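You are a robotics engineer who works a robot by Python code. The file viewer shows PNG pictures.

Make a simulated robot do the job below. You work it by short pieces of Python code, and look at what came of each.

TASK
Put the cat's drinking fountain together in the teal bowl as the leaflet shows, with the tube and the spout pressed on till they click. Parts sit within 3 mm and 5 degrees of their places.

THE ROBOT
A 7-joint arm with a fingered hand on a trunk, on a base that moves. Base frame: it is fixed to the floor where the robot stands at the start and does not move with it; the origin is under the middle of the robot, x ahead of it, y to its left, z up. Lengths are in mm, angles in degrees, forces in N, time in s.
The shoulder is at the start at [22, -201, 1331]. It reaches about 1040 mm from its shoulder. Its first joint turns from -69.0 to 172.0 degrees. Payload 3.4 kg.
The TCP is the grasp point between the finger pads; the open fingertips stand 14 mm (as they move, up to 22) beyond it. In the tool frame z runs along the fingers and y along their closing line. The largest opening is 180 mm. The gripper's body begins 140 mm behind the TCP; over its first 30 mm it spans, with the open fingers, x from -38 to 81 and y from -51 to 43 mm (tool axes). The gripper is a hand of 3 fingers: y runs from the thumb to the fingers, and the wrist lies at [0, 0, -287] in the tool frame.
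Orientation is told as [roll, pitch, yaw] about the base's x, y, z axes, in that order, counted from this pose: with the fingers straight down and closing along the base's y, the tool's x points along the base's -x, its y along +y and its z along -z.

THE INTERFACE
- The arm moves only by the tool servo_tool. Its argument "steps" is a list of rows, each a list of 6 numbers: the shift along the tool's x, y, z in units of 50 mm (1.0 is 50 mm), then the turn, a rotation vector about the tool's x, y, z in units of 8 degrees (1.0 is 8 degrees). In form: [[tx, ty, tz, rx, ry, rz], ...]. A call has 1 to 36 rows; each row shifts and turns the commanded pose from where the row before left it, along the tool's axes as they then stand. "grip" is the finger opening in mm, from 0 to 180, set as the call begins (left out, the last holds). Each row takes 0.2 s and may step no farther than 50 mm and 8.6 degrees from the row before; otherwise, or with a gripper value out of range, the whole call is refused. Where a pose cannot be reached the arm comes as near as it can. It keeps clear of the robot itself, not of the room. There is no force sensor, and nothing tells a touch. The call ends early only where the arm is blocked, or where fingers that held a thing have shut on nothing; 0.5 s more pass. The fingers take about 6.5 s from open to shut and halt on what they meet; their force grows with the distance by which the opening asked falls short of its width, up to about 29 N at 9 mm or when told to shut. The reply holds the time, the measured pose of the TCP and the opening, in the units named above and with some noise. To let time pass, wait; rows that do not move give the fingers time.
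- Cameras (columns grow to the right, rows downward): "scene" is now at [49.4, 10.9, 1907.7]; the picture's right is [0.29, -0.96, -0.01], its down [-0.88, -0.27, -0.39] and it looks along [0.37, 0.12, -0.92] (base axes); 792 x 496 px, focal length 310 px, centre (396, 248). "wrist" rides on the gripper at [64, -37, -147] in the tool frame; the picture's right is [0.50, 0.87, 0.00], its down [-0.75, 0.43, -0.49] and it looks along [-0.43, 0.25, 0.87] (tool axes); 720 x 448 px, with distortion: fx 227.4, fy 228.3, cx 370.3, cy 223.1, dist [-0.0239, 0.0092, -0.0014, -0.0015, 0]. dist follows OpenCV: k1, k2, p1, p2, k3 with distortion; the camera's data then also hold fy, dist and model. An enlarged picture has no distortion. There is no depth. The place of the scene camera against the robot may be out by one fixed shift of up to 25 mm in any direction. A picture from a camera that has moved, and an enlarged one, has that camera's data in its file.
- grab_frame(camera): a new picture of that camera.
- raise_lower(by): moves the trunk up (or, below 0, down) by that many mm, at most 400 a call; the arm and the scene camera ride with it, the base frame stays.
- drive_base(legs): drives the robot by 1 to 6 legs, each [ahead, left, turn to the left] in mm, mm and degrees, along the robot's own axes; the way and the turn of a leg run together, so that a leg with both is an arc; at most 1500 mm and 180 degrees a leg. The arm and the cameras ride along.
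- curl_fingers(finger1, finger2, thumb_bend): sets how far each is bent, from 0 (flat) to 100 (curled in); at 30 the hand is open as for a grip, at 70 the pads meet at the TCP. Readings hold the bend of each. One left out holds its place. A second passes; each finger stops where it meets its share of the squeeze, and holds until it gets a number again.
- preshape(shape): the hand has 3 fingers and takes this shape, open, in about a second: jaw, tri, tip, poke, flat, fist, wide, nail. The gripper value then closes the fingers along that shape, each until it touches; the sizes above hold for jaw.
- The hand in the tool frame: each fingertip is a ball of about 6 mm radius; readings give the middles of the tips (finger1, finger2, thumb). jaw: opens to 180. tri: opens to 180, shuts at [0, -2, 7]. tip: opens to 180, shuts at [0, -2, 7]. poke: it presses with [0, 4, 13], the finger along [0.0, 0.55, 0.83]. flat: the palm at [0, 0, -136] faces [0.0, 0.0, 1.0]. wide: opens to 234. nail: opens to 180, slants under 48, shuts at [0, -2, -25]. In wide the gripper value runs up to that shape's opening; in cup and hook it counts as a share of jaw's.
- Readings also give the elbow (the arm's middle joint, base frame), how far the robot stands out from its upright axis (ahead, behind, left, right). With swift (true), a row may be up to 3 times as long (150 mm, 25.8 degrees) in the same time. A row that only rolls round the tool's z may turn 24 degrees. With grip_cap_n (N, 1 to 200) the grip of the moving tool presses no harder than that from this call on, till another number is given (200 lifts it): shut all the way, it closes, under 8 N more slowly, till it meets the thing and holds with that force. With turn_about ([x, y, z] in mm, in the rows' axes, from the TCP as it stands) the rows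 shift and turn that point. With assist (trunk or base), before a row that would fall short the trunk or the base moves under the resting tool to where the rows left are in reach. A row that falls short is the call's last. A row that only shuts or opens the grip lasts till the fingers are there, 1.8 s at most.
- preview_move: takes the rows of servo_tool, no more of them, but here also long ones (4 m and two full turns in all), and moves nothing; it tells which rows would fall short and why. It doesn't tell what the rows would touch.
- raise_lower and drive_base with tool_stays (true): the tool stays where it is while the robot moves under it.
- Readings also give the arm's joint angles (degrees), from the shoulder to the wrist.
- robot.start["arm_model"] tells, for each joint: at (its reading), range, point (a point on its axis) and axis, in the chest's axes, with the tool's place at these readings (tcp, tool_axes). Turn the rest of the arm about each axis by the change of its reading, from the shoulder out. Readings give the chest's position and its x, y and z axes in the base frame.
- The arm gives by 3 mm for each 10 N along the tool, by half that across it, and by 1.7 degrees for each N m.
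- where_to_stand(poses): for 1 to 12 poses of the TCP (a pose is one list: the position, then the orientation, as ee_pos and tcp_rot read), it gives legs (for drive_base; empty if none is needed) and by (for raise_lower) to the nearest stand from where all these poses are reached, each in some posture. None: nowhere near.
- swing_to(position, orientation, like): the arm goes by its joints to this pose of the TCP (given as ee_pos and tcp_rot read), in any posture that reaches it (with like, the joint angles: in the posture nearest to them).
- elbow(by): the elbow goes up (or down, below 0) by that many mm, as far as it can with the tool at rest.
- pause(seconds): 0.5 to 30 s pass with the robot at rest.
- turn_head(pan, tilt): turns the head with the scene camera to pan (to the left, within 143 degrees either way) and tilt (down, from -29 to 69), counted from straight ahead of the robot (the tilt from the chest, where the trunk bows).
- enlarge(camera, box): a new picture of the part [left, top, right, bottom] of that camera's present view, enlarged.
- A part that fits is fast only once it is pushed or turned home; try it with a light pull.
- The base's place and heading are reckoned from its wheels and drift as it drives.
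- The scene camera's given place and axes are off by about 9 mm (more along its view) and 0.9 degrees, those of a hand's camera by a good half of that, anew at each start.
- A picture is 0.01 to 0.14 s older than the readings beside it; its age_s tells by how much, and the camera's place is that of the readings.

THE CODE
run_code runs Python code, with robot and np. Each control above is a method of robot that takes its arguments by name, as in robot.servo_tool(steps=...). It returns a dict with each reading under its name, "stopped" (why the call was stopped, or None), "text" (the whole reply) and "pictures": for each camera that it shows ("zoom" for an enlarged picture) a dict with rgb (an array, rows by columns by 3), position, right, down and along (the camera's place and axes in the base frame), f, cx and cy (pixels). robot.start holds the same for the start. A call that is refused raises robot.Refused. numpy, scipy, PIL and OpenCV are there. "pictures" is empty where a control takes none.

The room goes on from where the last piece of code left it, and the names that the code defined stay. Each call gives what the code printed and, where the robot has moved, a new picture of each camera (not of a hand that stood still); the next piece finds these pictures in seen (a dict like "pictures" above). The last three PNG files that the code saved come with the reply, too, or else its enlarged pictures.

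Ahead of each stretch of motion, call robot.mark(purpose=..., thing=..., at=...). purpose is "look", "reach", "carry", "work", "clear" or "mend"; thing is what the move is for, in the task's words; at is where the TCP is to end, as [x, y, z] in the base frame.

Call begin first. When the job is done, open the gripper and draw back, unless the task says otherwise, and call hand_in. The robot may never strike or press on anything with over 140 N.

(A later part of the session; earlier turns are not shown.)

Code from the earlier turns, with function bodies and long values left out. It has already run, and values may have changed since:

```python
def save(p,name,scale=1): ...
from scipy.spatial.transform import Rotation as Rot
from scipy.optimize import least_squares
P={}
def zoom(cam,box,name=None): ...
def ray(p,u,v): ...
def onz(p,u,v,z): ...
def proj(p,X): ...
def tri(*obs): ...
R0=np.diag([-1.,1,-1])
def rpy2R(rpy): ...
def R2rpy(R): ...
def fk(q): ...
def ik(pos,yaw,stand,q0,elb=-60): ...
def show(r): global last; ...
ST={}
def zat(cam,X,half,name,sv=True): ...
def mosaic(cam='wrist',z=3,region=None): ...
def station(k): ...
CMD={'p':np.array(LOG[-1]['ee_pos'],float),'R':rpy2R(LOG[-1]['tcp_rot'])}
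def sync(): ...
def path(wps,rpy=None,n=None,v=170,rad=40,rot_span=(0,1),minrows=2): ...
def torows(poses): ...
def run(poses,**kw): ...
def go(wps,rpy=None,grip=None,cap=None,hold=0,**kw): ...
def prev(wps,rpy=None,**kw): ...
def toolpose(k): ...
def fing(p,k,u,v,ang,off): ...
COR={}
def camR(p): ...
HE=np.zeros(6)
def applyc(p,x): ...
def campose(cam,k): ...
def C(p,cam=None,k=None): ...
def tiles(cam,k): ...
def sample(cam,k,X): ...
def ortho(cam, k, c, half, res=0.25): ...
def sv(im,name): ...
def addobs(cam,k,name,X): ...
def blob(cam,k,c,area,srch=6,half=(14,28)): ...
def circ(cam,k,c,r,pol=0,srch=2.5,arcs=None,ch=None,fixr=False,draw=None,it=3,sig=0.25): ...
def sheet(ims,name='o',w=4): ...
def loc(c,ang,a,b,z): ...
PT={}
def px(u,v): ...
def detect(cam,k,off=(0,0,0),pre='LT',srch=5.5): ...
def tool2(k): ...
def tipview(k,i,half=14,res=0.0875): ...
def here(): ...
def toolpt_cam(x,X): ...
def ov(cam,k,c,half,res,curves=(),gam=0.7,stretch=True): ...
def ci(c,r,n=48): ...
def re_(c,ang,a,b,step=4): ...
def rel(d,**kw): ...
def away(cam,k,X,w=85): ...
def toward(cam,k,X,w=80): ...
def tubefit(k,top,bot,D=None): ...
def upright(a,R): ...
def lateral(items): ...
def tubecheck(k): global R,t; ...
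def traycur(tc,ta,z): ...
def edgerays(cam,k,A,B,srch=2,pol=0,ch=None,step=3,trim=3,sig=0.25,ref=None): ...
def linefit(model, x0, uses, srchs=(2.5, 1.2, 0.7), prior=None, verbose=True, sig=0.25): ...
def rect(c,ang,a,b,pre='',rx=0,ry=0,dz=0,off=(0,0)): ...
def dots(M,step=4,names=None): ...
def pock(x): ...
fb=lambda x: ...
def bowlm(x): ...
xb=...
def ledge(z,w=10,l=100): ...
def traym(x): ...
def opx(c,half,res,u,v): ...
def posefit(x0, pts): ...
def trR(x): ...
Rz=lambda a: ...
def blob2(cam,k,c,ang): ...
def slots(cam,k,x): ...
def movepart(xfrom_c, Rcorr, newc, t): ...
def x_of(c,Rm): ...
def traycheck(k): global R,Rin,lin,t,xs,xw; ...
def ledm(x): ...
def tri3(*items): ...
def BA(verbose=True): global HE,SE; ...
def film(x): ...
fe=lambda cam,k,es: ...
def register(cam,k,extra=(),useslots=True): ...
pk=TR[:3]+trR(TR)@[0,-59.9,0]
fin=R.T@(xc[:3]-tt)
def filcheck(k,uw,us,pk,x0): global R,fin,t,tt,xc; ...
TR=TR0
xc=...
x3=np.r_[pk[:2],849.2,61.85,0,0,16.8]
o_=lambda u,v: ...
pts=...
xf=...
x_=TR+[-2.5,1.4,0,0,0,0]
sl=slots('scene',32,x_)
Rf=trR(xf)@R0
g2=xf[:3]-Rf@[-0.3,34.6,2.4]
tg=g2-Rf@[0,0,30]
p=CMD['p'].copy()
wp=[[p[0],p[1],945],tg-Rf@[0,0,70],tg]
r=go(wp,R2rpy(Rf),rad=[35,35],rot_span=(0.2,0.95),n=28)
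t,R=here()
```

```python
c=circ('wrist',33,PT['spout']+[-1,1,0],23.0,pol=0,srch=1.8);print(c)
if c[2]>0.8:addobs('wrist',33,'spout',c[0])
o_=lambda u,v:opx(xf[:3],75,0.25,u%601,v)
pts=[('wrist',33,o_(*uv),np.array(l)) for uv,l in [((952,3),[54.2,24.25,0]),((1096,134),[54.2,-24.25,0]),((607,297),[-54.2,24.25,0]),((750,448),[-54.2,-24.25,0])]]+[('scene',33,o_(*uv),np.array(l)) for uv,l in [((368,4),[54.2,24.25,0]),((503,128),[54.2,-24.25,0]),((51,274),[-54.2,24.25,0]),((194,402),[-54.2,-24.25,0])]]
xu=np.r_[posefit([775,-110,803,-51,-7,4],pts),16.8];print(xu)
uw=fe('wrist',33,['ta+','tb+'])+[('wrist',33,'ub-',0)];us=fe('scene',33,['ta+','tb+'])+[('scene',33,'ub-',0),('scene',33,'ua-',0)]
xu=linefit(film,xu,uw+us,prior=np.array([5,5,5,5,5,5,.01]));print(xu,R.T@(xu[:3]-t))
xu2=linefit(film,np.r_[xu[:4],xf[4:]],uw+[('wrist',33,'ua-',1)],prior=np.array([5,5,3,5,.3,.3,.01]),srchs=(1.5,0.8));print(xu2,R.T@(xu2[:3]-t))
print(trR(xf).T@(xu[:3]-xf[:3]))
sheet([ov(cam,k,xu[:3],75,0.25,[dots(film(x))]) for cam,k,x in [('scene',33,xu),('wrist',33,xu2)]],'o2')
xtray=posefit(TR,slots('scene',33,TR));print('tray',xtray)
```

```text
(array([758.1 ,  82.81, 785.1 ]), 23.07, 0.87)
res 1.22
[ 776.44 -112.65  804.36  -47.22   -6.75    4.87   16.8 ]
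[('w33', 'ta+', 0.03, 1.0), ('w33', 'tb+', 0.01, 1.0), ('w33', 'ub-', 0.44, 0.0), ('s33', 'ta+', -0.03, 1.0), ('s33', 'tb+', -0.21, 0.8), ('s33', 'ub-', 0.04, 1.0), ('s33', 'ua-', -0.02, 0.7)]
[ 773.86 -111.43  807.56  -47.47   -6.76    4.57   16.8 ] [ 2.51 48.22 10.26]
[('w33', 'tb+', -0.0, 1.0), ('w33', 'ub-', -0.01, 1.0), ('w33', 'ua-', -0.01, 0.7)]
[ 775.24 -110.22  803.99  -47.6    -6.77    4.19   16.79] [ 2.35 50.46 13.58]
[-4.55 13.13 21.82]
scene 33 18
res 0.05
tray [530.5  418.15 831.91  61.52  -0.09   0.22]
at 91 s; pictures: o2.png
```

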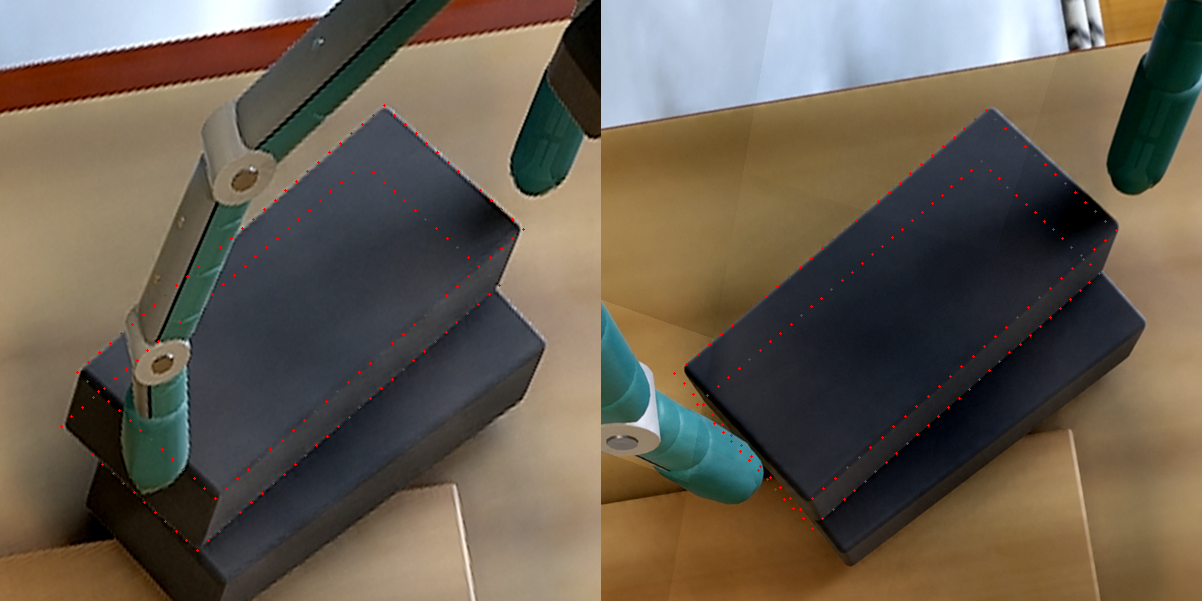

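```python
BA(False)
dw=campose('wrist',33)[0]-applyc(ST[33]['wrist'],HE)[0];print(dw)
xs_=linefit(film,np.r_[776.4,-112.2,804,-47.4,-6.9,4.3,16.8],us,prior=np.array([5,5,.01,5,.01,.01,.01]));print(xs_,trR(xf).T@(xs_[:3]-xf[:3]))
uw=fe('wrist',33,['ta+','tb+'])+[('wrist',33,'ub-',0),('wrist',33,'ua-',1)]
xu2=linefit(film,xs_,uw,prior=np.array([5,5,3,5,.1,.1,.01]),srchs=(2.5,1.2,0.7));print(xu2,R.T@(xu2[:3]-t-dw))
xl=linefit(film,xf,fe('scene',33,['ub-','ua-']),prior=np.array([5,5,.01,5,.01,.01,.01]));print('lower',xl)
sheet([ov(cam,k,xu[:3],75,0.25,[dots(film(x))]) for cam,k,x in [('scene',33,xs_),('wrist',33,xu2)]],'o2')
```

```text
HE [ 0.84 -0.39  1.28 -0.27 -0.13 -0.35] [0.42 0.56 1.68 0.06 0.07 0.07]
SE [-11.72  11.48 -21.59  -0.79   0.43  -0.23] [1.64 1.9  1.85 0.1  0.09 0.08]
rms 0.3336024122650457 [(('wrist', 1), 'T08', 2.2), (('scene', 2), 'T03', 1.3), (('scene', 2), 'lhub', 1.2), (('scene', 2), 'T04', 1.2)]
{'L00': [414.6, -83.2, 779.8], 'L04': [477.7, -72.7, 779.8], 'L10': [391.7, 54.8, 779.8], 'L14': [454.8, 65.3, 779.7], 'T04': [639.0, -35.9, 773.1], 'T14': [619.3, 82.4, 773.1], 'lhub': [434.8, -9.4, 793.6], 'ring': [285.6, 400.0, 785.3], 'ring2': [529.9, 417.5, 799.2], 'seat': [530.9, 417.6, 774.7], 'spout': [758.4, 81.7, 784.0], 'thub': [627.2, 22.9, 791.9], 'tube': [641.3, 182.4, 862.6]}
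[ 0.22 -0.35 -0.28]
[('s33', 'ta+', -0.01, 1.0), ('s33', 'tb+', -0.05, 0.9), ('s33', 'ub-', 0.05, 1.0), ('s33', 'ua-', -0.01, 0.7)]
[ 775.91 -111.32  804.    -47.49   -6.9     4.3    16.8 ] [-3.11 15.2  18.57]
[('w33', 'ta+', -0.0, 1.0), ('w33', 'tb+', 0.01, 1.0), ('w33', 'ub-', -0.0, 1.0), ('w33', 'ua-', 0.03, 0.6)]
[ 777.3  -112.22  802.28  -47.48   -6.88    4.33   16.8 ] [-0.19 51.   14.78]
[('s33', 'ub-', -0.0, 1.0), ('s33', 'ua-', 0.0, 0.9)]
lower [ 762.88 -122.84  787.18  -52.21   -6.76    3.87   16.79]
at 91 s; pictures: o2.png
```

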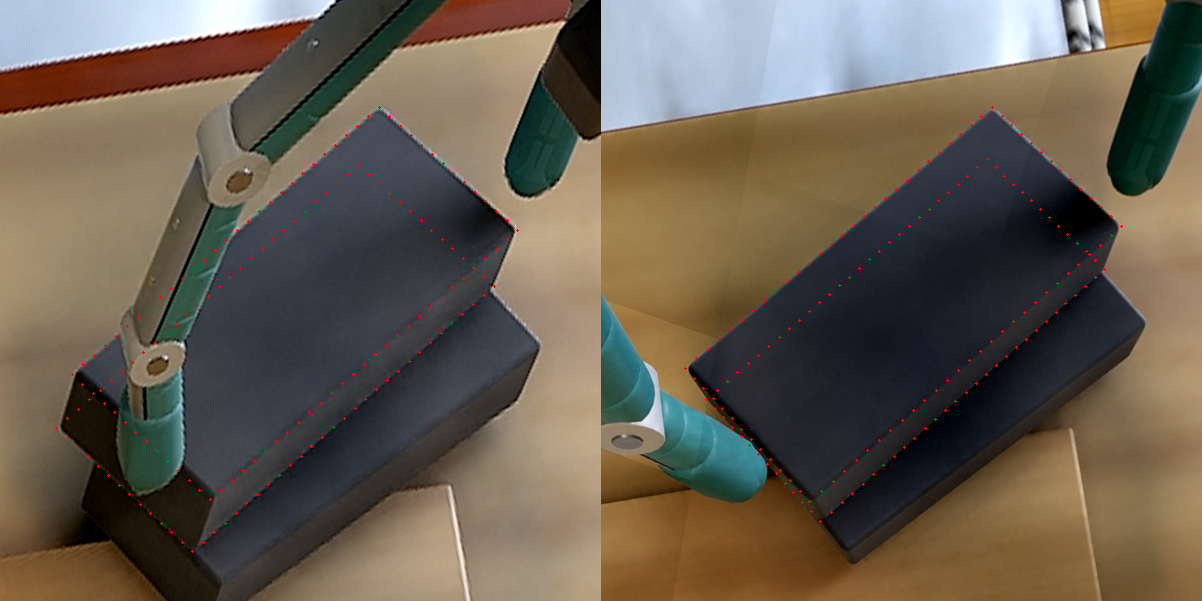

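```python
TR=np.array([530.3,418.4,831.0,61.55,0,0])
Rf=trR(xu2)@R0;tt=t+dw;g=xu2[:3]-Rf@[-0.3,34.6,3.4]
p1=CMD['p']+g-tt;R1=Rf@R.T@CMD['R'];print(p1,R2rpy(R1))
robot.mark(purpose='mend',thing='first filter',at=[float(v) for v in p1])
r=go([p1-Rf@[0,0,10],p1],R2rpy(R1),grip=142,n=6,rad=5,rot_span=(0,0.6))
t,R=here();station(34);zat('wrist',t+R@[0,34,5],75,'ff')
fw=lambda k:fe('wrist',k,['ta+','tb+'])+[('wrist',k,'ub-',0),('wrist',k,'ta-',1)]
x=linefit(film,np.r_[t+R@[-0.3,34.6,3.4],xu2[3:]],fw(34),prior=np.array([5,5,1,5,.1,.1,.01]),srchs=(2,1.0,0.7));print(x,R.T@(x[:3]-t))
```

```text
[ 753.76 -136.05  810.22] [ -6.87   4.35 -47.48]
{'stopped': None, 'clock': 93.6, 'ee_pos': [752.7, -135.9, 810.0], 'tcp_rot': [-6.8, 4.1, -47.5], 'opening': 141.6, 'fingertips': [[67.2, 39.5, 6.2], [-67.4, 38.8, 7.4], [0.4, -77.2, 7.4]], 'joint angles': [87.7, 38.8, -85.6, 56.2, 87.0, -93.7, -16.5], 'elbow': [423.5, -191.9, 1126.5], 'robot x, y, heading': [-3.2, 162.2, 9.0], 'chest position': [33.3, 161.3, 1169.6]}
cmd [ 753.76 -136.05  810.22] [ -6.87   4.35 -47.48] err [-1.06  0.15 -0.22]
[('w34', 'ta+', 0.0, 1.0), ('w34', 'tb+', -0.0, 1.0), ('w34', 'ub-', 0.0, 1.0), ('w34', 'ta-', 0.0, 0.9)]
[ 777.39 -112.54  802.46  -47.52   -6.84    4.32   16.8 ] [-0.66 35.    3.53]
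at 94 s; pictures: scene, wrist, w34_ff.png
```

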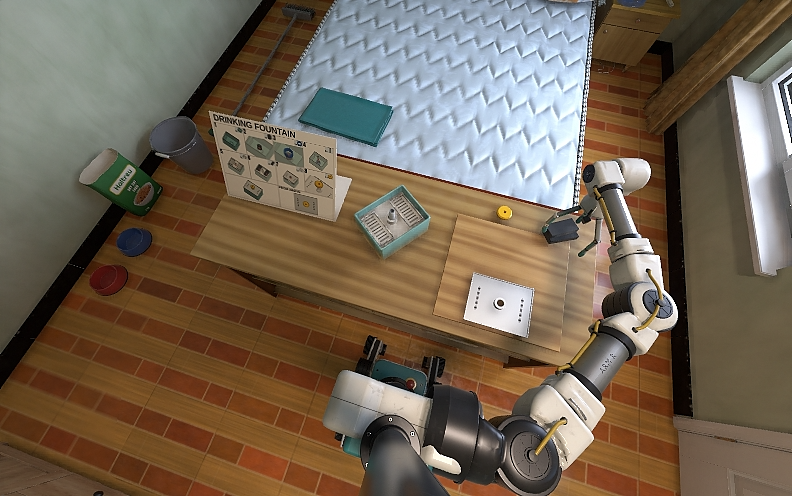

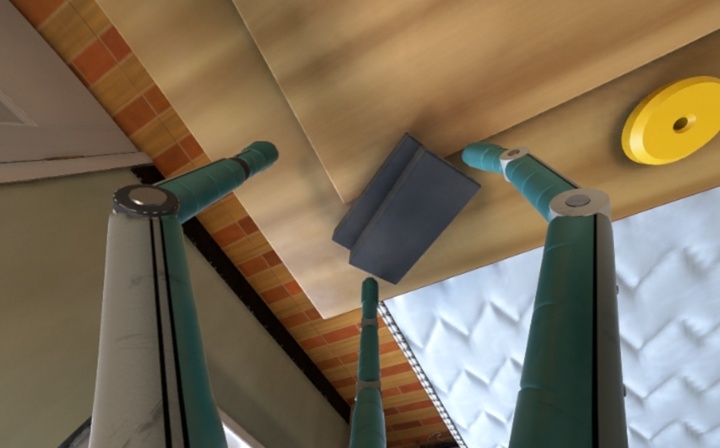

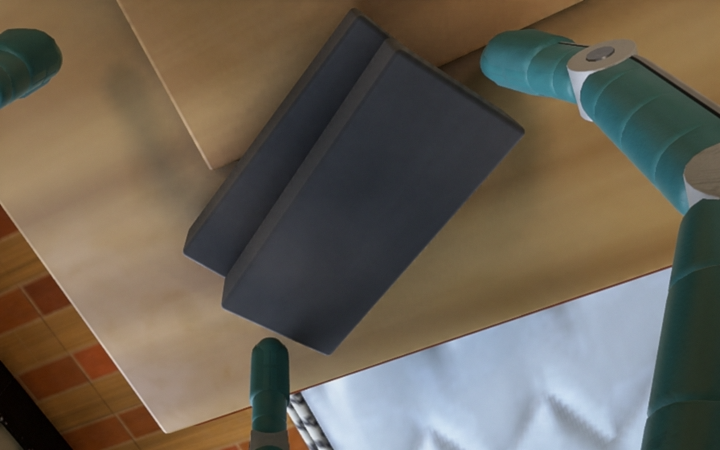

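```python
r=robot.servo_tool(steps=[[0]*6],grip=118,grip_cap_n=8);show(r)
t,R=here();station(35);zat('wrist',t+R@[0,34,5],75,'ff')
x=linefit(film,np.r_[t+R@[-0.3,34.6,3.4],xu2[3:]],fw(35),prior=np.array([5,5,1,5,1,.1,.01]),srchs=(2,1.0,0.7));print(x,R.T@(x[:3]-t))
S=C(P['s33'],'scene',33);W=C(P['w6'],'wrist',6)
print('leaflet foot',onz(S,335,221,763),onz(S,352,179,763),'top',tri((S,338,141),(C(P['w9'],'wrist',9),0,0))[0]*0)
for z in (950,1000,1050):print(onz(S,338,141,z))
pkL=TR[:3]+trR(TR)@[0,59.9,0];ps=61.55-180
tg=np.r_[pkL[:2],888]-rpy2R([0,0,ps])@[-0.3,32.5,0];print(tg)
p=CMD['p'].copy();wp=[[p[0]+4,p[1]+3,900],[tg[0]+15,tg[1]-110,965],[tg[0],tg[1],950],tg]
prev(wp,ps,rad=[45,60,25],rot_span=(0.06,0.8))
```

```text
{'stopped': None, 'clock': 94.9, 'ee_pos': [752.8, -135.8, 810.0], 'tcp_rot': [-6.7, 4.3, -47.4], 'opening': 118.7, 'fingertips': [[58.7, 32.8, 6.8], [-58.8, 32.8, 6.8], [-0.2, -63.9, 7.1]], 'joint angles': [87.7, 38.8, -85.6, 56.2, 87.0, -93.7, -16.5], 'elbow': [423.5, -191.9, 1126.5], 'robot x, y, heading': [-3.2, 162.2, 9.0], 'chest position': [33.4, 161.4, 1169.6]}
[('w35', 'ta+', -0.04, 0.8), ('w35', 'tb+', -0.0, 1.0), ('w35', 'ub-', 0.01, 1.0), ('w35', 'ta-', 0.03, 0.8)]
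[ 776.76 -112.43  803.08  -48.18   -6.24    4.21   16.8 ] [-0.19 34.42  2.87]
leaflet foot [467.35 616.6  763.  ] [651.24 649.06 763.  ] top [0. 0. 0.]
[658.06 677.78 950.  ]
[ 623.97  648.19 1000.  ]
[ 589.87  618.6  1050.  ]
[449.2  462.68 888.  ]
every row is in reach
fingertips at the last pose, as now bent (base frame): [[509.0, 499.0, 878.0], [451.0, 395.0, 878.0], [392.0, 495.0, 877.0]]
at 95 s; pictures: scene, wrist, w35_ff.png
```

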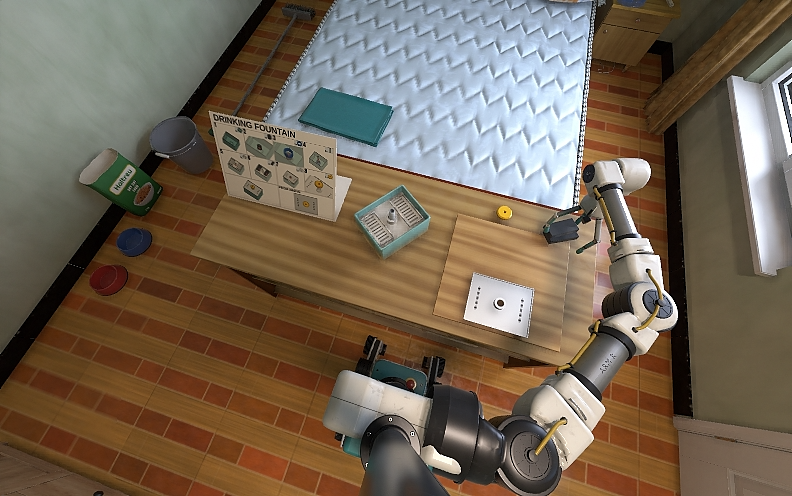

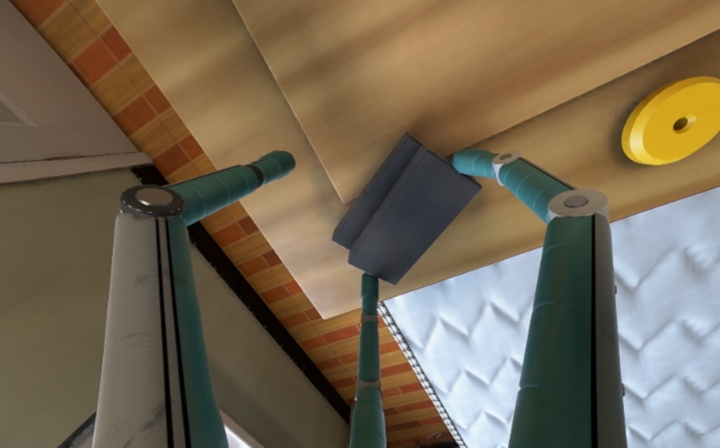

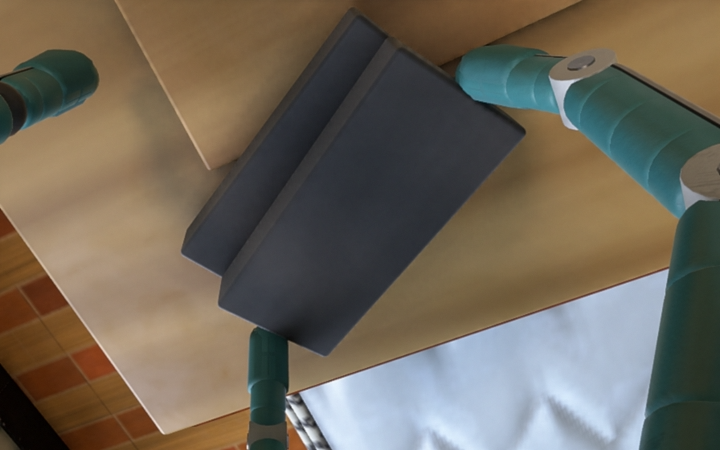

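```python
ps=61.55-180+0.5
tg=np.r_[pkL[:2],884]-rpy2R([0,0,ps])@[-0.3,33.5,0]
wp=[[p[0]+4,p[1]+3,900],[tg[0]+15,tg[1]-110,965],[tg[0],tg[1],950],tg]
robot.mark(purpose='carry',thing='first filter',at=[float(tg[0]),float(tg[1]),857])
r=go(wp,ps,rad=[45,60,25],rot_span=(0.06,0.8),v=150)
t,R=here();print(t,R2rpy(R))
station(36);mosaic(region=(150,0,660,400));zat('wrist',t+R@[0,34,15],75,'nf');zat('scene',[520,430,860],120,'bowl');mosaic('scene',5,(330,170,600,345));detect('scene',36)
x2=[*(t+R@[-0.2,33.5,3]),-118.45,0,0,16.8]
sv(np.hstack([ov(cam,36,[490,440,865],100,0.25,[dots(film(x2)),dots(traym(TR),names=['p','q'])],gam=0.8) for cam in('wrist','scene')]),'o')
```

```text
{'stopped': None, 'clock': 102.4, 'ee_pos': [448.7, 463.6, 881.7], 'tcp_rot': [0.3, 0.1, -118.0], 'opening': 118.4, 'fingertips': [[57.4, 32.8, 7.2], [-57.8, 32.3, 7.7], [-0.1, -65.1, 6.9]], 'joint angles': [95.0, -5.0, -89.4, 91.5, 89.2, -90.8, 133.6], 'elbow': [444.5, 98.0, 1168.0], 'robot x, y, heading': [-3.2, 162.2, 9.0], 'chest position': [30.9, 166.6, 1170.0]}
cmd [448.18 462.9  884.  ] [   0.      0.   -117.95] err [ 0.52  0.7  -2.3 ]
[449.24 465.48 882.56] [   0.19    0.09 -118.03]
scene 36 ['L10', 'L11', 'L12', 'L13', 'L14']
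at 102 s; pictures: scene, wrist, w36_nf.png, s36_bowl.png, o.png
```

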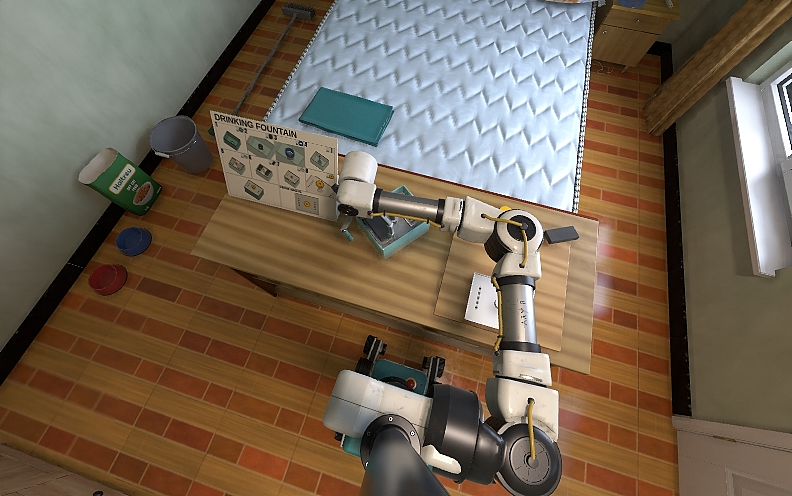

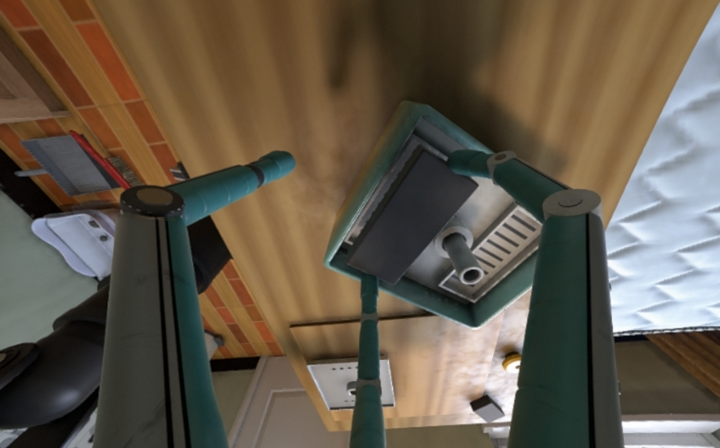

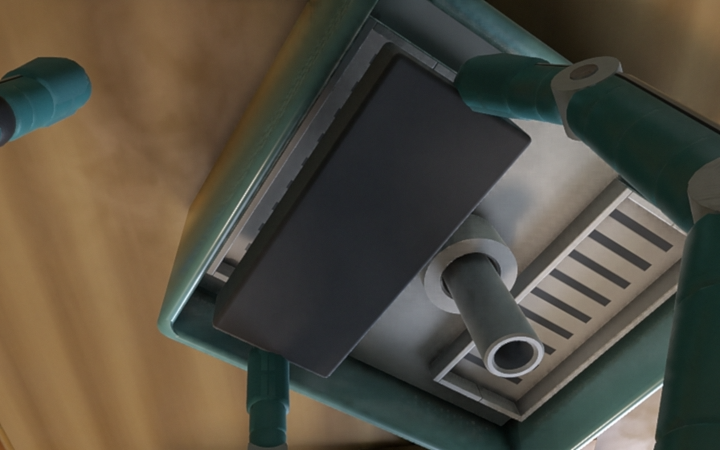

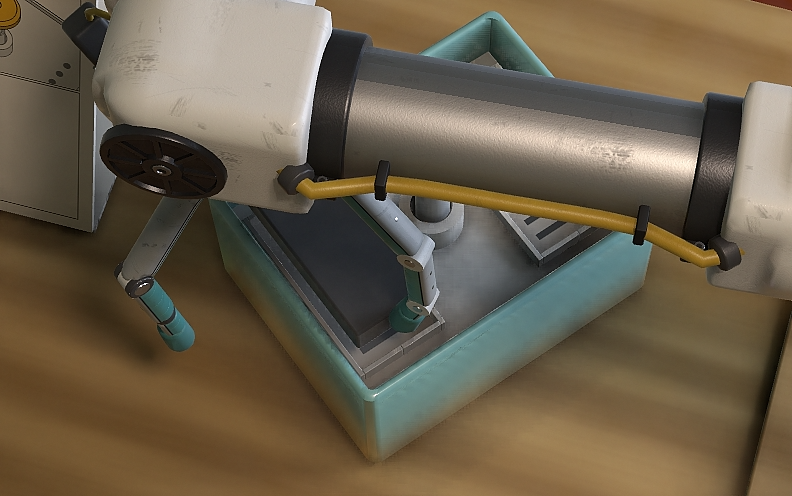

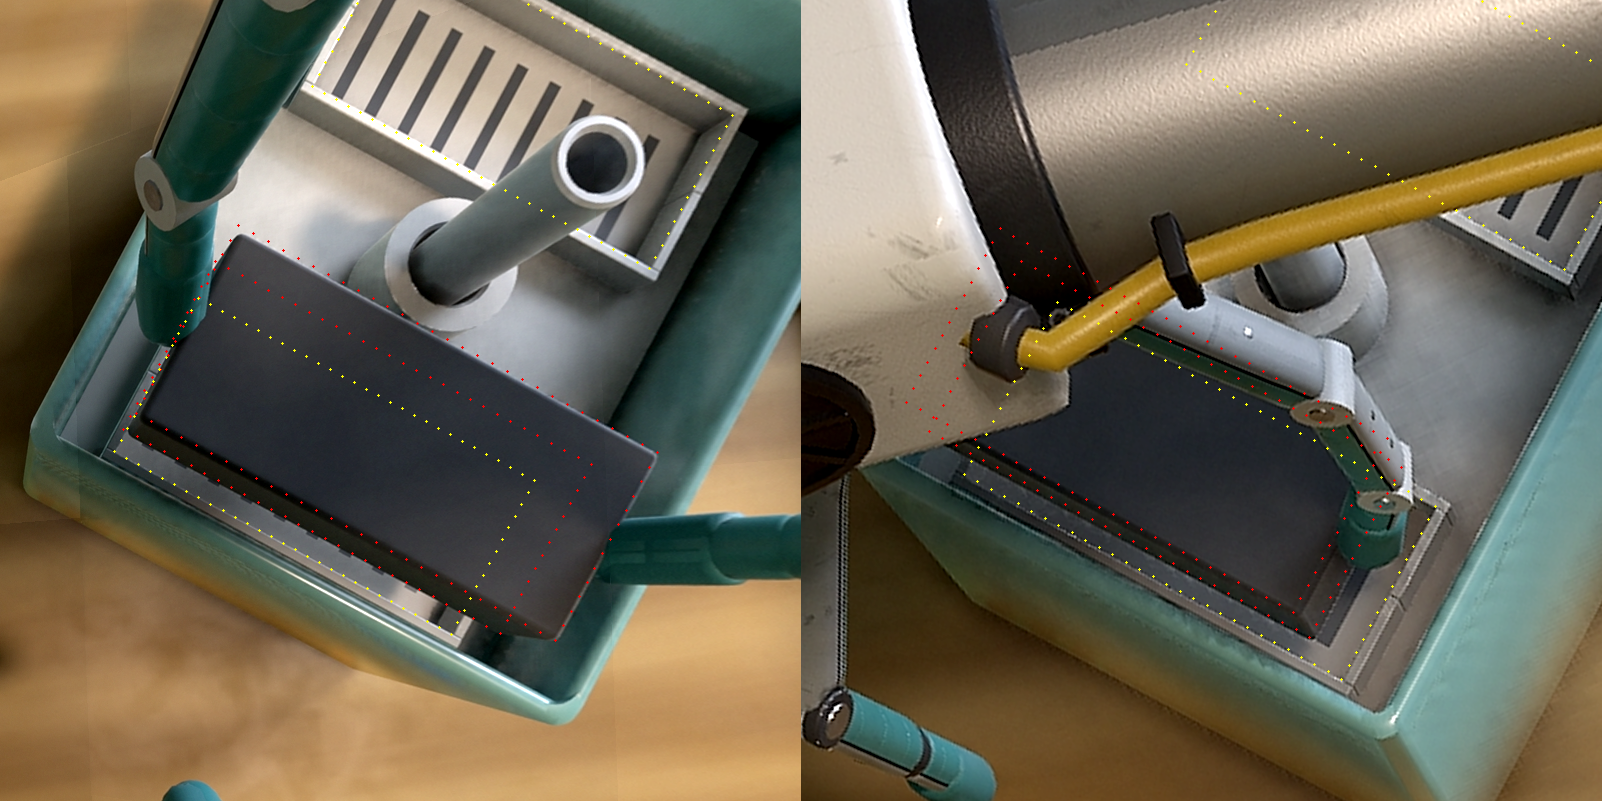

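```python
def filrel(k,x0,pkn,wedges,sedges=None,sfil=None,hubarcs=[(-100,160)],fedges=None):
    global xc,xtw,fin,tt
    h=circ('wrist',k,TR[:3]+[0,0,20],18,pol=0,srch=3,arcs=hubarcs);print('hub',h)
    x_=TR+np.r_[h[0][:2]-TR[:2],0,0,0,0];sl=slots('wrist',k,x_)
    dw=register('wrist',k,[(p[2],TR[:3]+trR(TR)@p[3]) for p in sl]+[(h[0],TR[:3]+[0,0,20])]*2,useslots=False);tt=t+dw[:3]
    xtw=linefit(traym,TR,[('wrist',k,e,0) for e in wedges],srchs=(1.0,0.6),prior=np.array([1,1,.3,.2,.01,.01]));print('tray by pocket edges',xtw-TR)
    xc=linefit(film,np.r_[tt+R@fin,x0],[('wrist',k)+e for e in fedges],srchs=(1.5,0.8,0.6),prior=np.array([5,5,.5,5,1,.1,.01]));fin=R.T@(xc[:3]-tt)
    pk=TR[:3]+trR(TR)@[0,59.9*pkn,0];bot=xc[:3]+trR(xc)@[0,0,-17.2];print('filter',xc,'in hand',fin,'to go',pk-bot)
    ims=[ov('wrist',k,[pk[0],pk[1],850],85,0.2,[dots(film(xc)),dots(traym(TR),names=['p','q'])],gam=0.6)]
    if sedges:
        xts=linefit(traym,TR,[('scene',k)+e for e in sedges],srchs=(1.2,0.6),prior=np.array([3,3,.01,.01,.01,.01]))
        xcs=linefit(film,xc,[('scene',k)+e for e in sfil],srchs=(1.5,0.7),prior=np.array([3,3,.01,1,.01,.01,.01]));print('scene tray',xts-TR,'filter',xcs-xc)
        ims.append(ov('scene',k,[pk[0],pk[1],850],85,0.2,[dots(film(xcs)),dots(traym(xts),names=['p','q'])],gam=0.6))
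    sv(np.hstack(ims),'o');return pk,bot
fin=np.array([-0.2,32.5,3.0])
argsL=dict(pkn=1,wedges=['pa+','pb+','qa-','qb-'],sedges=[('pa-',1),('qa-',1)],sfil=[('ua+',1),('ub-',1)],fedges=[('ta+',0),('tb+',1),('ub-',1),('ua-',1)])
pk,bot=filrel(36,[-118.8,0,0,16.8],**argsL)
```

```text
hub (array([530.57, 417.83, 851.  ]), 18.13, 0.76)
wrist 36 6
reg wrist 36 [ 2.1   1.6  -0.59  0.16 -0.01 -0.91] max res 1.08
[('w36', 'pa+', 0.05, 0.9), ('w36', 'pb+', 0.0, 1.0), ('w36', 'qa-', -0.03, 1.0), ('w36', 'qb-', -0.03, 1.0)]
tray by pocket edges [-0.15  0.32 -0.52 -0.43  0.   -0.  ]
[('w36', 'ta+', -0.04, 0.9), ('w36', 'tb+', -0.1, 1.0), ('w36', 'ub-', 0.05, 0.9), ('w36', 'ua-', 0.04, 0.9)]
filter [ 479.06  450.5   878.04 -119.1    -1.49   -0.01   16.8 ] in hand [-1.62 32.24  4.03] to go [ -1.04  -3.78 -29.84]
[('s36', 'pa-', 0.1, 1.0), ('s36', 'qa-', -0.15, 0.9)]
[('s36', 'ua+', 0.03, 0.6), ('s36', 'ub-', 0.01, 1.0)]
scene tray [-0.22 -0.4  -0.    0.01 -0.   -0.  ] filter [-0.14  0.22  0.    1.03 -0.   -0.   -0.  ]
at 102 s; pictures: o.png
```

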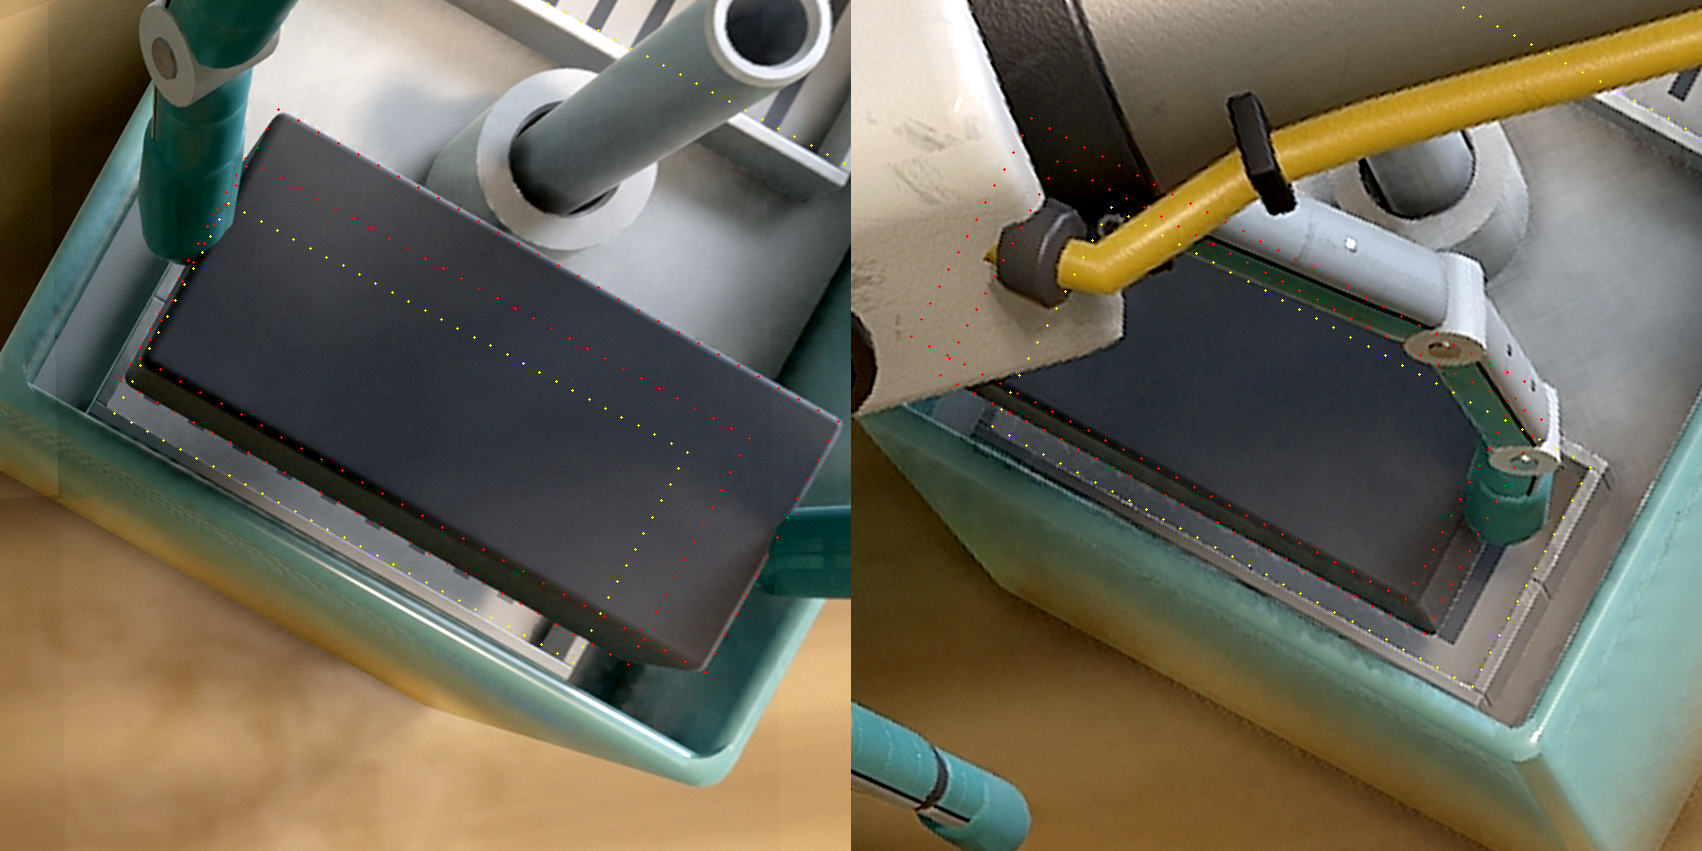

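```python
def filrel(k,x0,pkn,wedges,sedges=None,sfil=None,fedges=None):
    global xc,xtw,fin,tt
    COR.pop(('wrist',k),None);best=[]
    import io,contextlib
    with contextlib.redirect_stdout(io.StringIO()):
        for d in [(0,0),(1.5,0),(-1.5,0),(0,1.5),(0,-1.5)]:
            sl=slots('wrist',k,TR+np.r_[d,0,0,0,0])
            if len(sl)>len(best):best=sl
    dw=register('wrist',k,[(p[2],TR[:3]+trR(TR)@p[3]) for p in best],useslots=False);tt=t+dw[:3]
    xtw=linefit(traym,TR,[('wrist',k,e,0) for e in wedges],srchs=(1.3,0.6),prior=np.array([2,2,2,.2,.01,.01]));print(len(best),'tray by pocket edges',xtw-TR)
    o,Rm=campose('wrist',k);COR[('wrist',k)]=(o-(xtw-TR)[:3],Rm);tt=tt-(xtw-TR)[:3]
    print('slots now',np.mean([p[2]-(TR[:3]+trR(TR)@p[3]) for p in slots('wrist',k,TR)],0),'hub',circ('wrist',k,TR[:3]+[0,0,20],18,pol=-1,srch=1.2))
    xc=linefit(film,np.r_[tt+R@fin,x0],[('wrist',k)+e for e in fedges],srchs=(1.5,0.8,0.6),prior=np.array([5,5,.5,5,1,.1,.01]));fin=R.T@(xc[:3]-tt)
    pk=TR[:3]+trR(TR)@[0,59.9*pkn,0];bot=xc[:3]+trR(xc)@[0,0,-17.2];print('filter',xc,'in hand',fin,'to go',pk-bot)
    ims=[ov('wrist',k,[pk[0],pk[1],850],85,0.2,[dots(film(xc)),dots(traym(TR),names=['p','q']),ci(TR[:3]+[0,0,20],18)],gam=0.6)]
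    if sedges:
        xts=linefit(traym,TR,[('scene',k)+e for e in sedges],srchs=(1.2,0.6),prior=np.array([3,3,.01,.01,.01,.01]))
        xcs=linefit(film,xc,[('scene',k)+e for e in sfil],srchs=(2.5,0.7),prior=np.array([3,3,.01,1,.01,.01,.01]));print('scene tray',xts-TR,'filter',xcs-xc)
        ims.append(ov('scene',k,[pk[0],pk[1],850],85,0.2,[dots(film(xcs)),dots(traym(xts),names=['p','q'])],gam=0.6))
    sv(np.hstack(ims),'o');return pk,bot
fin=np.array([-0.2,32.5,3.0])
pk,bot=filrel(36,[-118.0,0,0,16.8],**argsL)
```

```text
reg wrist 36 [-0.39  0.29 -0.14  0.15 -0.06 -0.17] max res 0.43
[('w36', 'pa+', -0.02, 0.9), ('w36', 'pb+', -0.01, 0.8), ('w36', 'qa-', 0.02, 1.0), ('w36', 'qb-', 0.14, 0.8)]
6 tray by pocket edges [-0.71  0.89  0.91  0.05  0.    0.  ]
wrist 36 6
slots now [-0.32 -0.68  0.  ] hub (array([530.15, 418.34, 851.  ]), 17.95, 0.8)
[('w36', 'ta+', -0.08, 1.0), ('w36', 'tb+', -0.16, 1.0), ('w36', 'ub-', 0.04, 0.9), ('w36', 'ua-', 0.04, 0.9)]
filter [ 478.52  448.68  877.66 -118.36   -1.41   -0.02   16.8 ] in hand [-0.7  33.16  3.96] to go [ -0.51  -1.94 -29.47]
[('s36', 'pa-', 0.1, 1.0), ('s36', 'qa-', -0.15, 0.9)]
[('s36', 'ua+', 0.01, 0.9), ('s36', 'ub-', -0.0, 1.0)]
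scene tray [-0.22 -0.4  -0.    0.01 -0.   -0.  ] filter [-0.33  0.53  0.    0.31  0.    0.   -0.  ]
at 102 s; pictures: o.png
```

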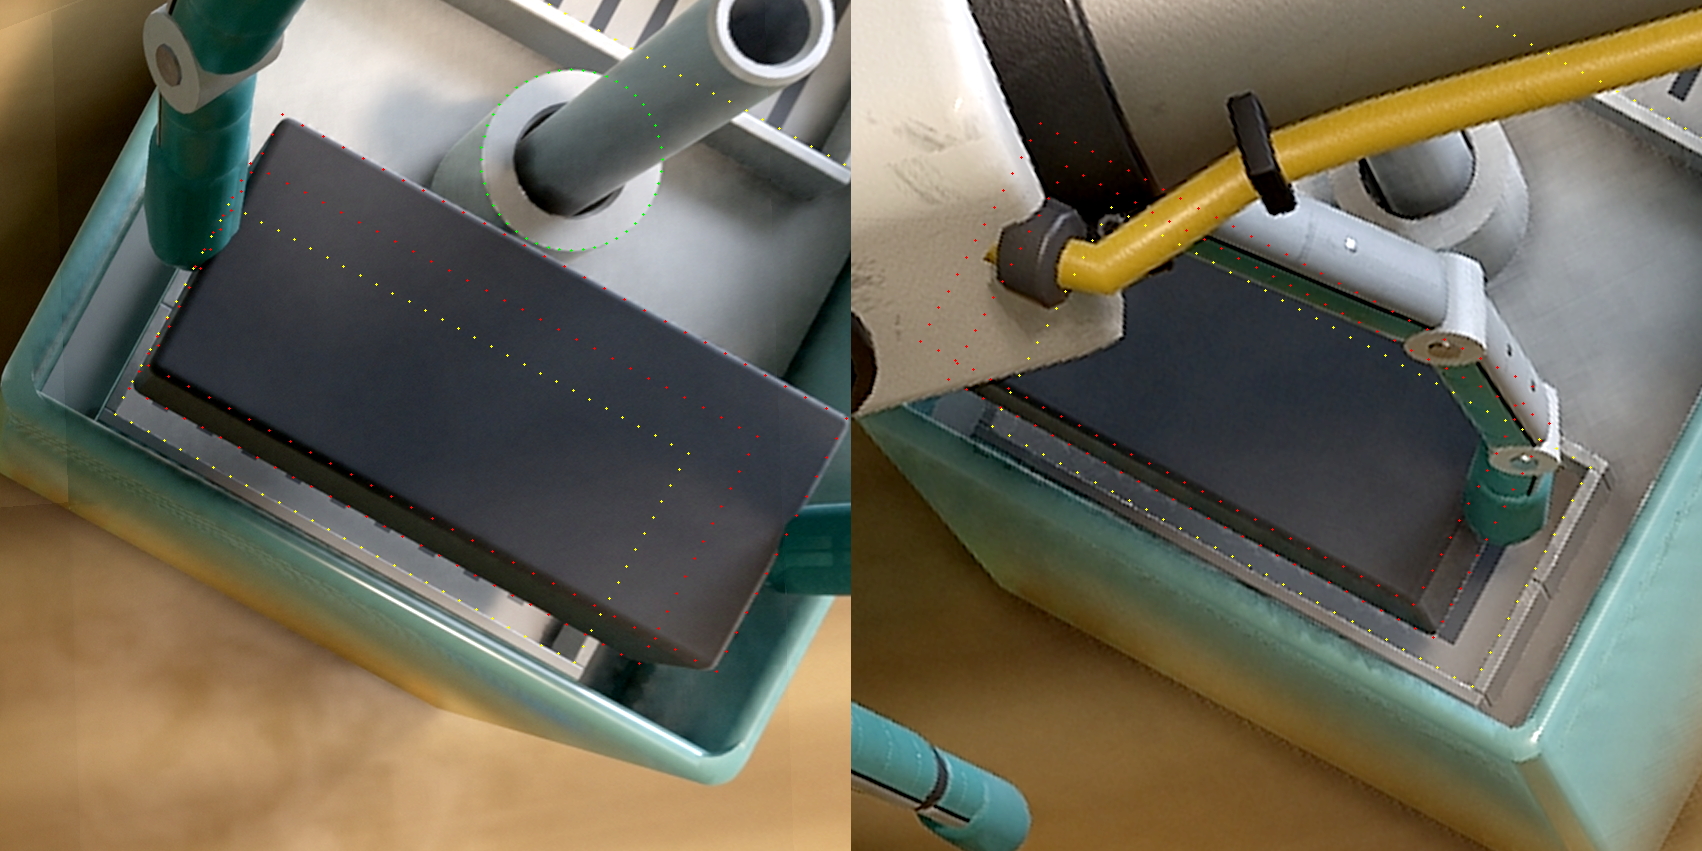

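```python
def register(cam,k,extra=(),useslots=True):
    COR.pop((cam,k),None)
    pts=(slots(cam,k,TR) if useslots else [])
    W=[TR[:3]+trR(TR)@p[3] for p in pts]+[np.array(e[1],float) for e in extra];Xs=[p[2] for p in pts]+[e[0] for e in extra]
    o,Rm=campose(cam,k);Dn=np.array([(X-o)/np.linalg.norm(X-o) for X in Xs]);W=np.array(W)
    def e_(x):return np.cross(Dn@Rot.from_rotvec(np.radians(x[3:])).as_matrix().T,W-o-x[:3])/0.07
    def f(x,pw):
        e=e_(x);return np.r_[(e/(1+(e**2).sum(1,keepdims=True))**pw).ravel(),x[:3]/1.2,x[3:]/0.1]
    s=least_squares(f,np.zeros(6),args=(0.25,));s=least_squares(f,s.x,args=(0.45,));COR[(cam,k)]=(o+s.x[:3],Rm@Rot.from_rotvec(np.radians(s.x[3:])).as_matrix().T);print('reg',cam,k,s.x,'res',np.linalg.norm(e_(s.x),axis=1)*0.07);return s.x
Rc=Rz(-118.45)@trR(np.r_[0,0,0,-118.25,-0.8,0]).T
p1,R1=movepart(bot,Rc,bot+[-0.5,-2.6,-17.5],tt)
r=go([p1],R2rpy(R1),n=5)
t,R=here();print(t,R2rpy(R))
station(37);mosaic(region=(250,40,660,400));zat('wrist',t+R@[0,34,15],75,'nf',0);zat('scene',[520,430,860],120,'bowl',0)
pk,bot=filrel(37,[-118.45,0,0,16.8],**argsL)
```

```text
{'stopped': None, 'clock': 104.1, 'ee_pos': [449.0, 461.3, 863.3], 'tcp_rot': [1.2, -0.1, -117.9], 'opening': 117.1, 'fingertips': [[57.4, 32.8, 7.2], [-57.3, 31.7, 7.4], [-0.1, -65.1, 6.9]], 'joint angles': [93.8, -5.1, -91.1, 92.0, 87.4, -90.1, 134.2], 'elbow': [440.9, 93.9, 1156.2], 'robot x, y, heading': [-3.2, 162.2, 9.0], 'chest position': [30.9, 166.6, 1170.0]}
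cmd [447.48 460.54 866.04] [   0.8    -0.   -118.15] err [ 1.52  0.76 -2.74]
[449.35 463.62 863.35] [   1.13   -0.15 -117.98]
reg wrist 37 [-1.   -0.83 -0.33  0.    0.02 -0.05] res [0.21 0.02 0.06 0.02 0.01 3.5 ]
[('w37', 'pa+', -0.06, 0.9), ('w37', 'pb+', -0.02, 1.0), ('w37', 'qa-', 0.05, 1.0), ('w37', 'qb-', 0.02, 0.8)]
6 tray by pocket edges [-0.63  0.25 -0.04  0.05  0.    0.  ]
wrist 37 4
slots now [ 0.67 -0.28  0.  ] hub (array([530.42, 418.34, 851.  ]), 18.03, 0.86)
[('w37', 'ta+', -0.06, 1.0), ('w37', 'tb+', -0.04, 1.0), ('w37', 'ub-', -0.0, 1.0), ('w37', 'ua-', 0.29, 0.6)]
filter [ 477.69  446.21  860.16 -118.59   -0.64   -0.02   16.8 ] in hand [-0.93 32.96  3.55] to go [  0.11   0.63 -11.96]
[('s37', 'pa-', 0.03, 0.8), ('s37', 'qa-', -0.09, 0.9)]
[('s37', 'ua+', -0.03, 0.9), ('s37', 'ub-', 0.01, 0.8)]
scene tray [-0.23 -0.43 -0.    0.   -0.   -0.  ] filter [-1.99  1.15 -0.    0.17  0.    0.    0.  ]
at 104 s; pictures: scene, wrist, o.png
```

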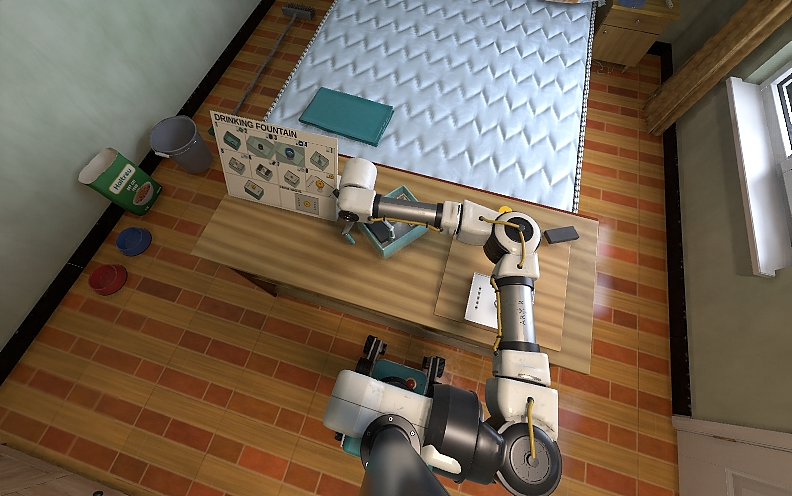

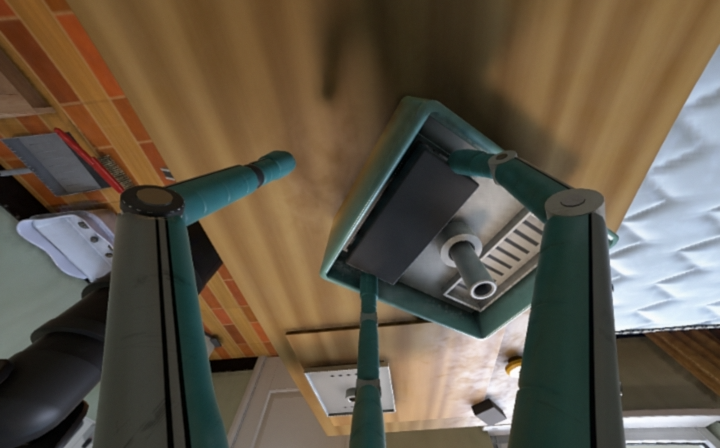

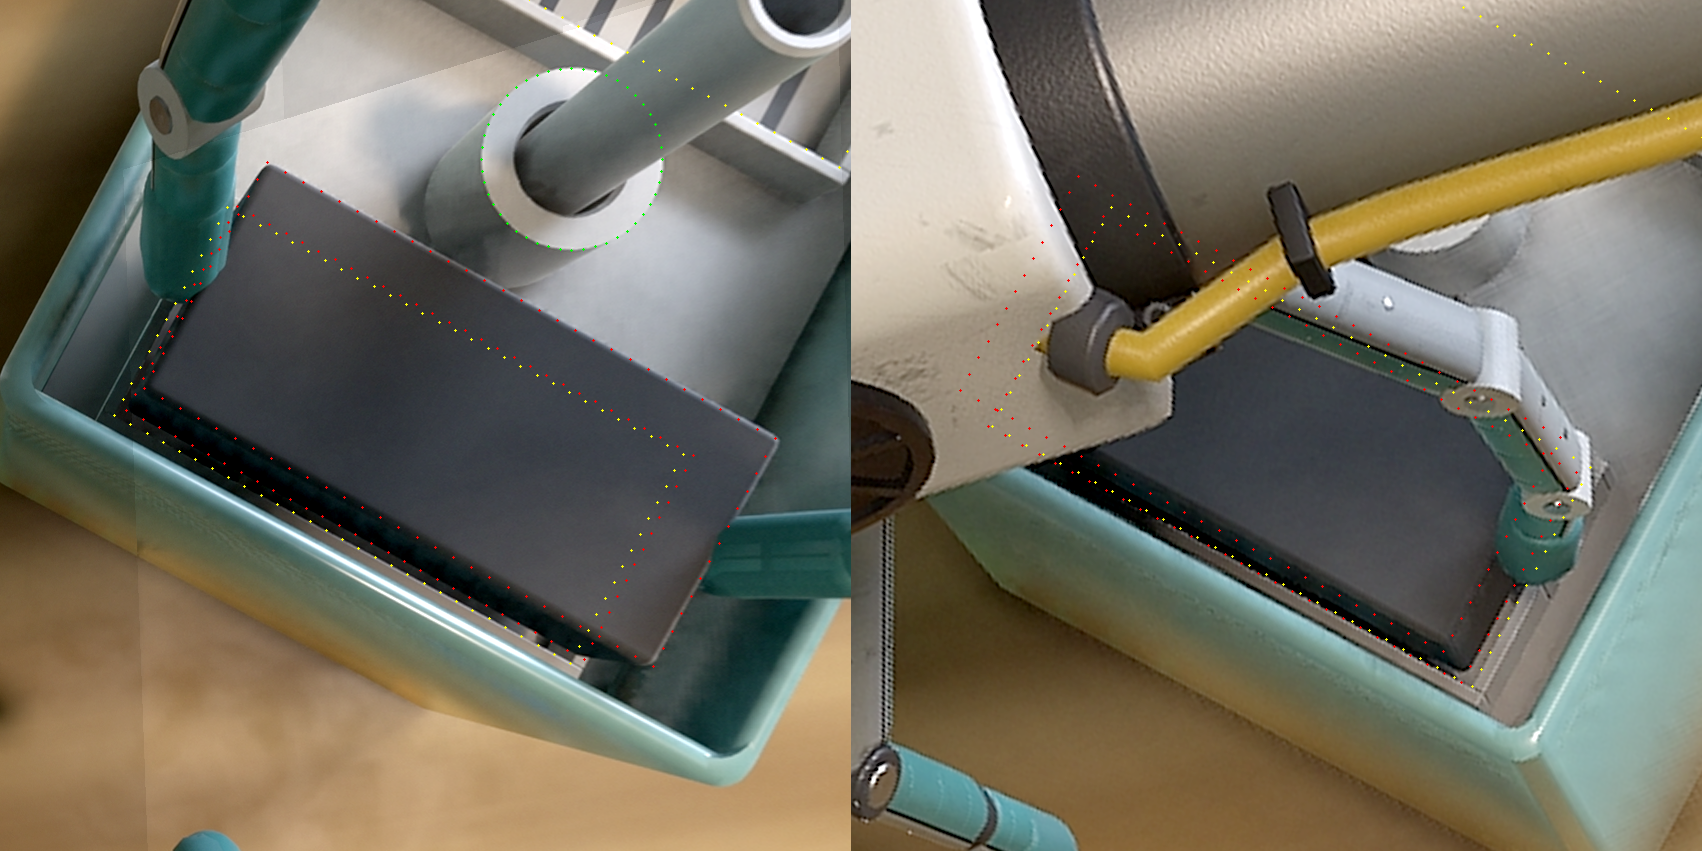

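```python
p=CMD['p'].copy()
r=go([p+[0.25,0.25,-1],p+[0.25,0.25,-8]],n=4,rad=0.3)
t,R=here();print(t,R2rpy(R))
station(38);mosaic(region=(250,40,660,400));zat('wrist',t+R@[0,34,15],75,'nf',0);zat('scene',[520,430,860],120,'bowl',0)
pk,bot=filrel(38,[-118.45,0,0,16.8],**argsL)
```

```text
{'stopped': None, 'clock': 105.5, 'ee_pos': [448.6, 463.0, 854.7], 'tcp_rot': [1.2, -0.1, -117.9], 'opening': 117.5, 'fingertips': [[57.4, 32.8, 7.2], [-57.2, 33.3, 6.7], [-0.1, -65.1, 6.9]], 'joint angles': [93.1, -5.2, -91.6, 91.8, 86.7, -89.6, 134.1], 'elbow': [441.1, 98.5, 1154.4], 'robot x, y, heading': [-3.2, 162.2, 9.0], 'chest position': [30.8, 166.6, 1170.0]}
cmd [447.73 460.79 858.04] [   0.8    -0.   -118.15] err [ 0.87  2.21 -3.34]
[448.76 463.74 855.64] [   1.04   -0.1  -117.94]
reg wrist 38 [-0.5  -0.23 -0.52  0.01  0.02 -0.02] res [0.03 0.03 0.01 2.58]
[('w38', 'pa+', -0.02, 0.8), ('w38', 'pb+', -0.0, 1.0), ('w38', 'qa-', -0.02, 1.0), ('w38', 'qb-', 0.0, 0.9)]
4 tray by pocket edges [-0.42  1.94  2.19  0.22  0.    0.  ]
wrist 38 4
slots now [-1.65  0.04  0.  ] hub (array([528.86, 418.35, 851.  ]), 17.74, 0.83)
[('w38', 'ta+', -0.05, 0.9), ('w38', 'tb+', -0.01, 1.0), ('w38', 'ub-', 0.01, 1.0), ('w38', 'ua-', 0.04, 1.0)]
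filter [ 477.81  444.43  849.13 -118.25   -0.28    0.     16.8 ] in hand [-1.49 33.69  4.41] to go [-0.1   2.47 -0.93]
[('s38', 'pa-', -0.01, 0.9), ('s38', 'qa-', -0.41, 0.0)]
[('s38', 'ua+', -0.0, 0.5), ('s38', 'ub-', -0.0, 0.9)]
scene tray [-0.18 -0.33 -0.    0.   -0.   -0.  ] filter [-0.22  1.83  0.   -0.03  0.    0.   -0.  ]
at 106 s; pictures: scene, wrist, o.png
```

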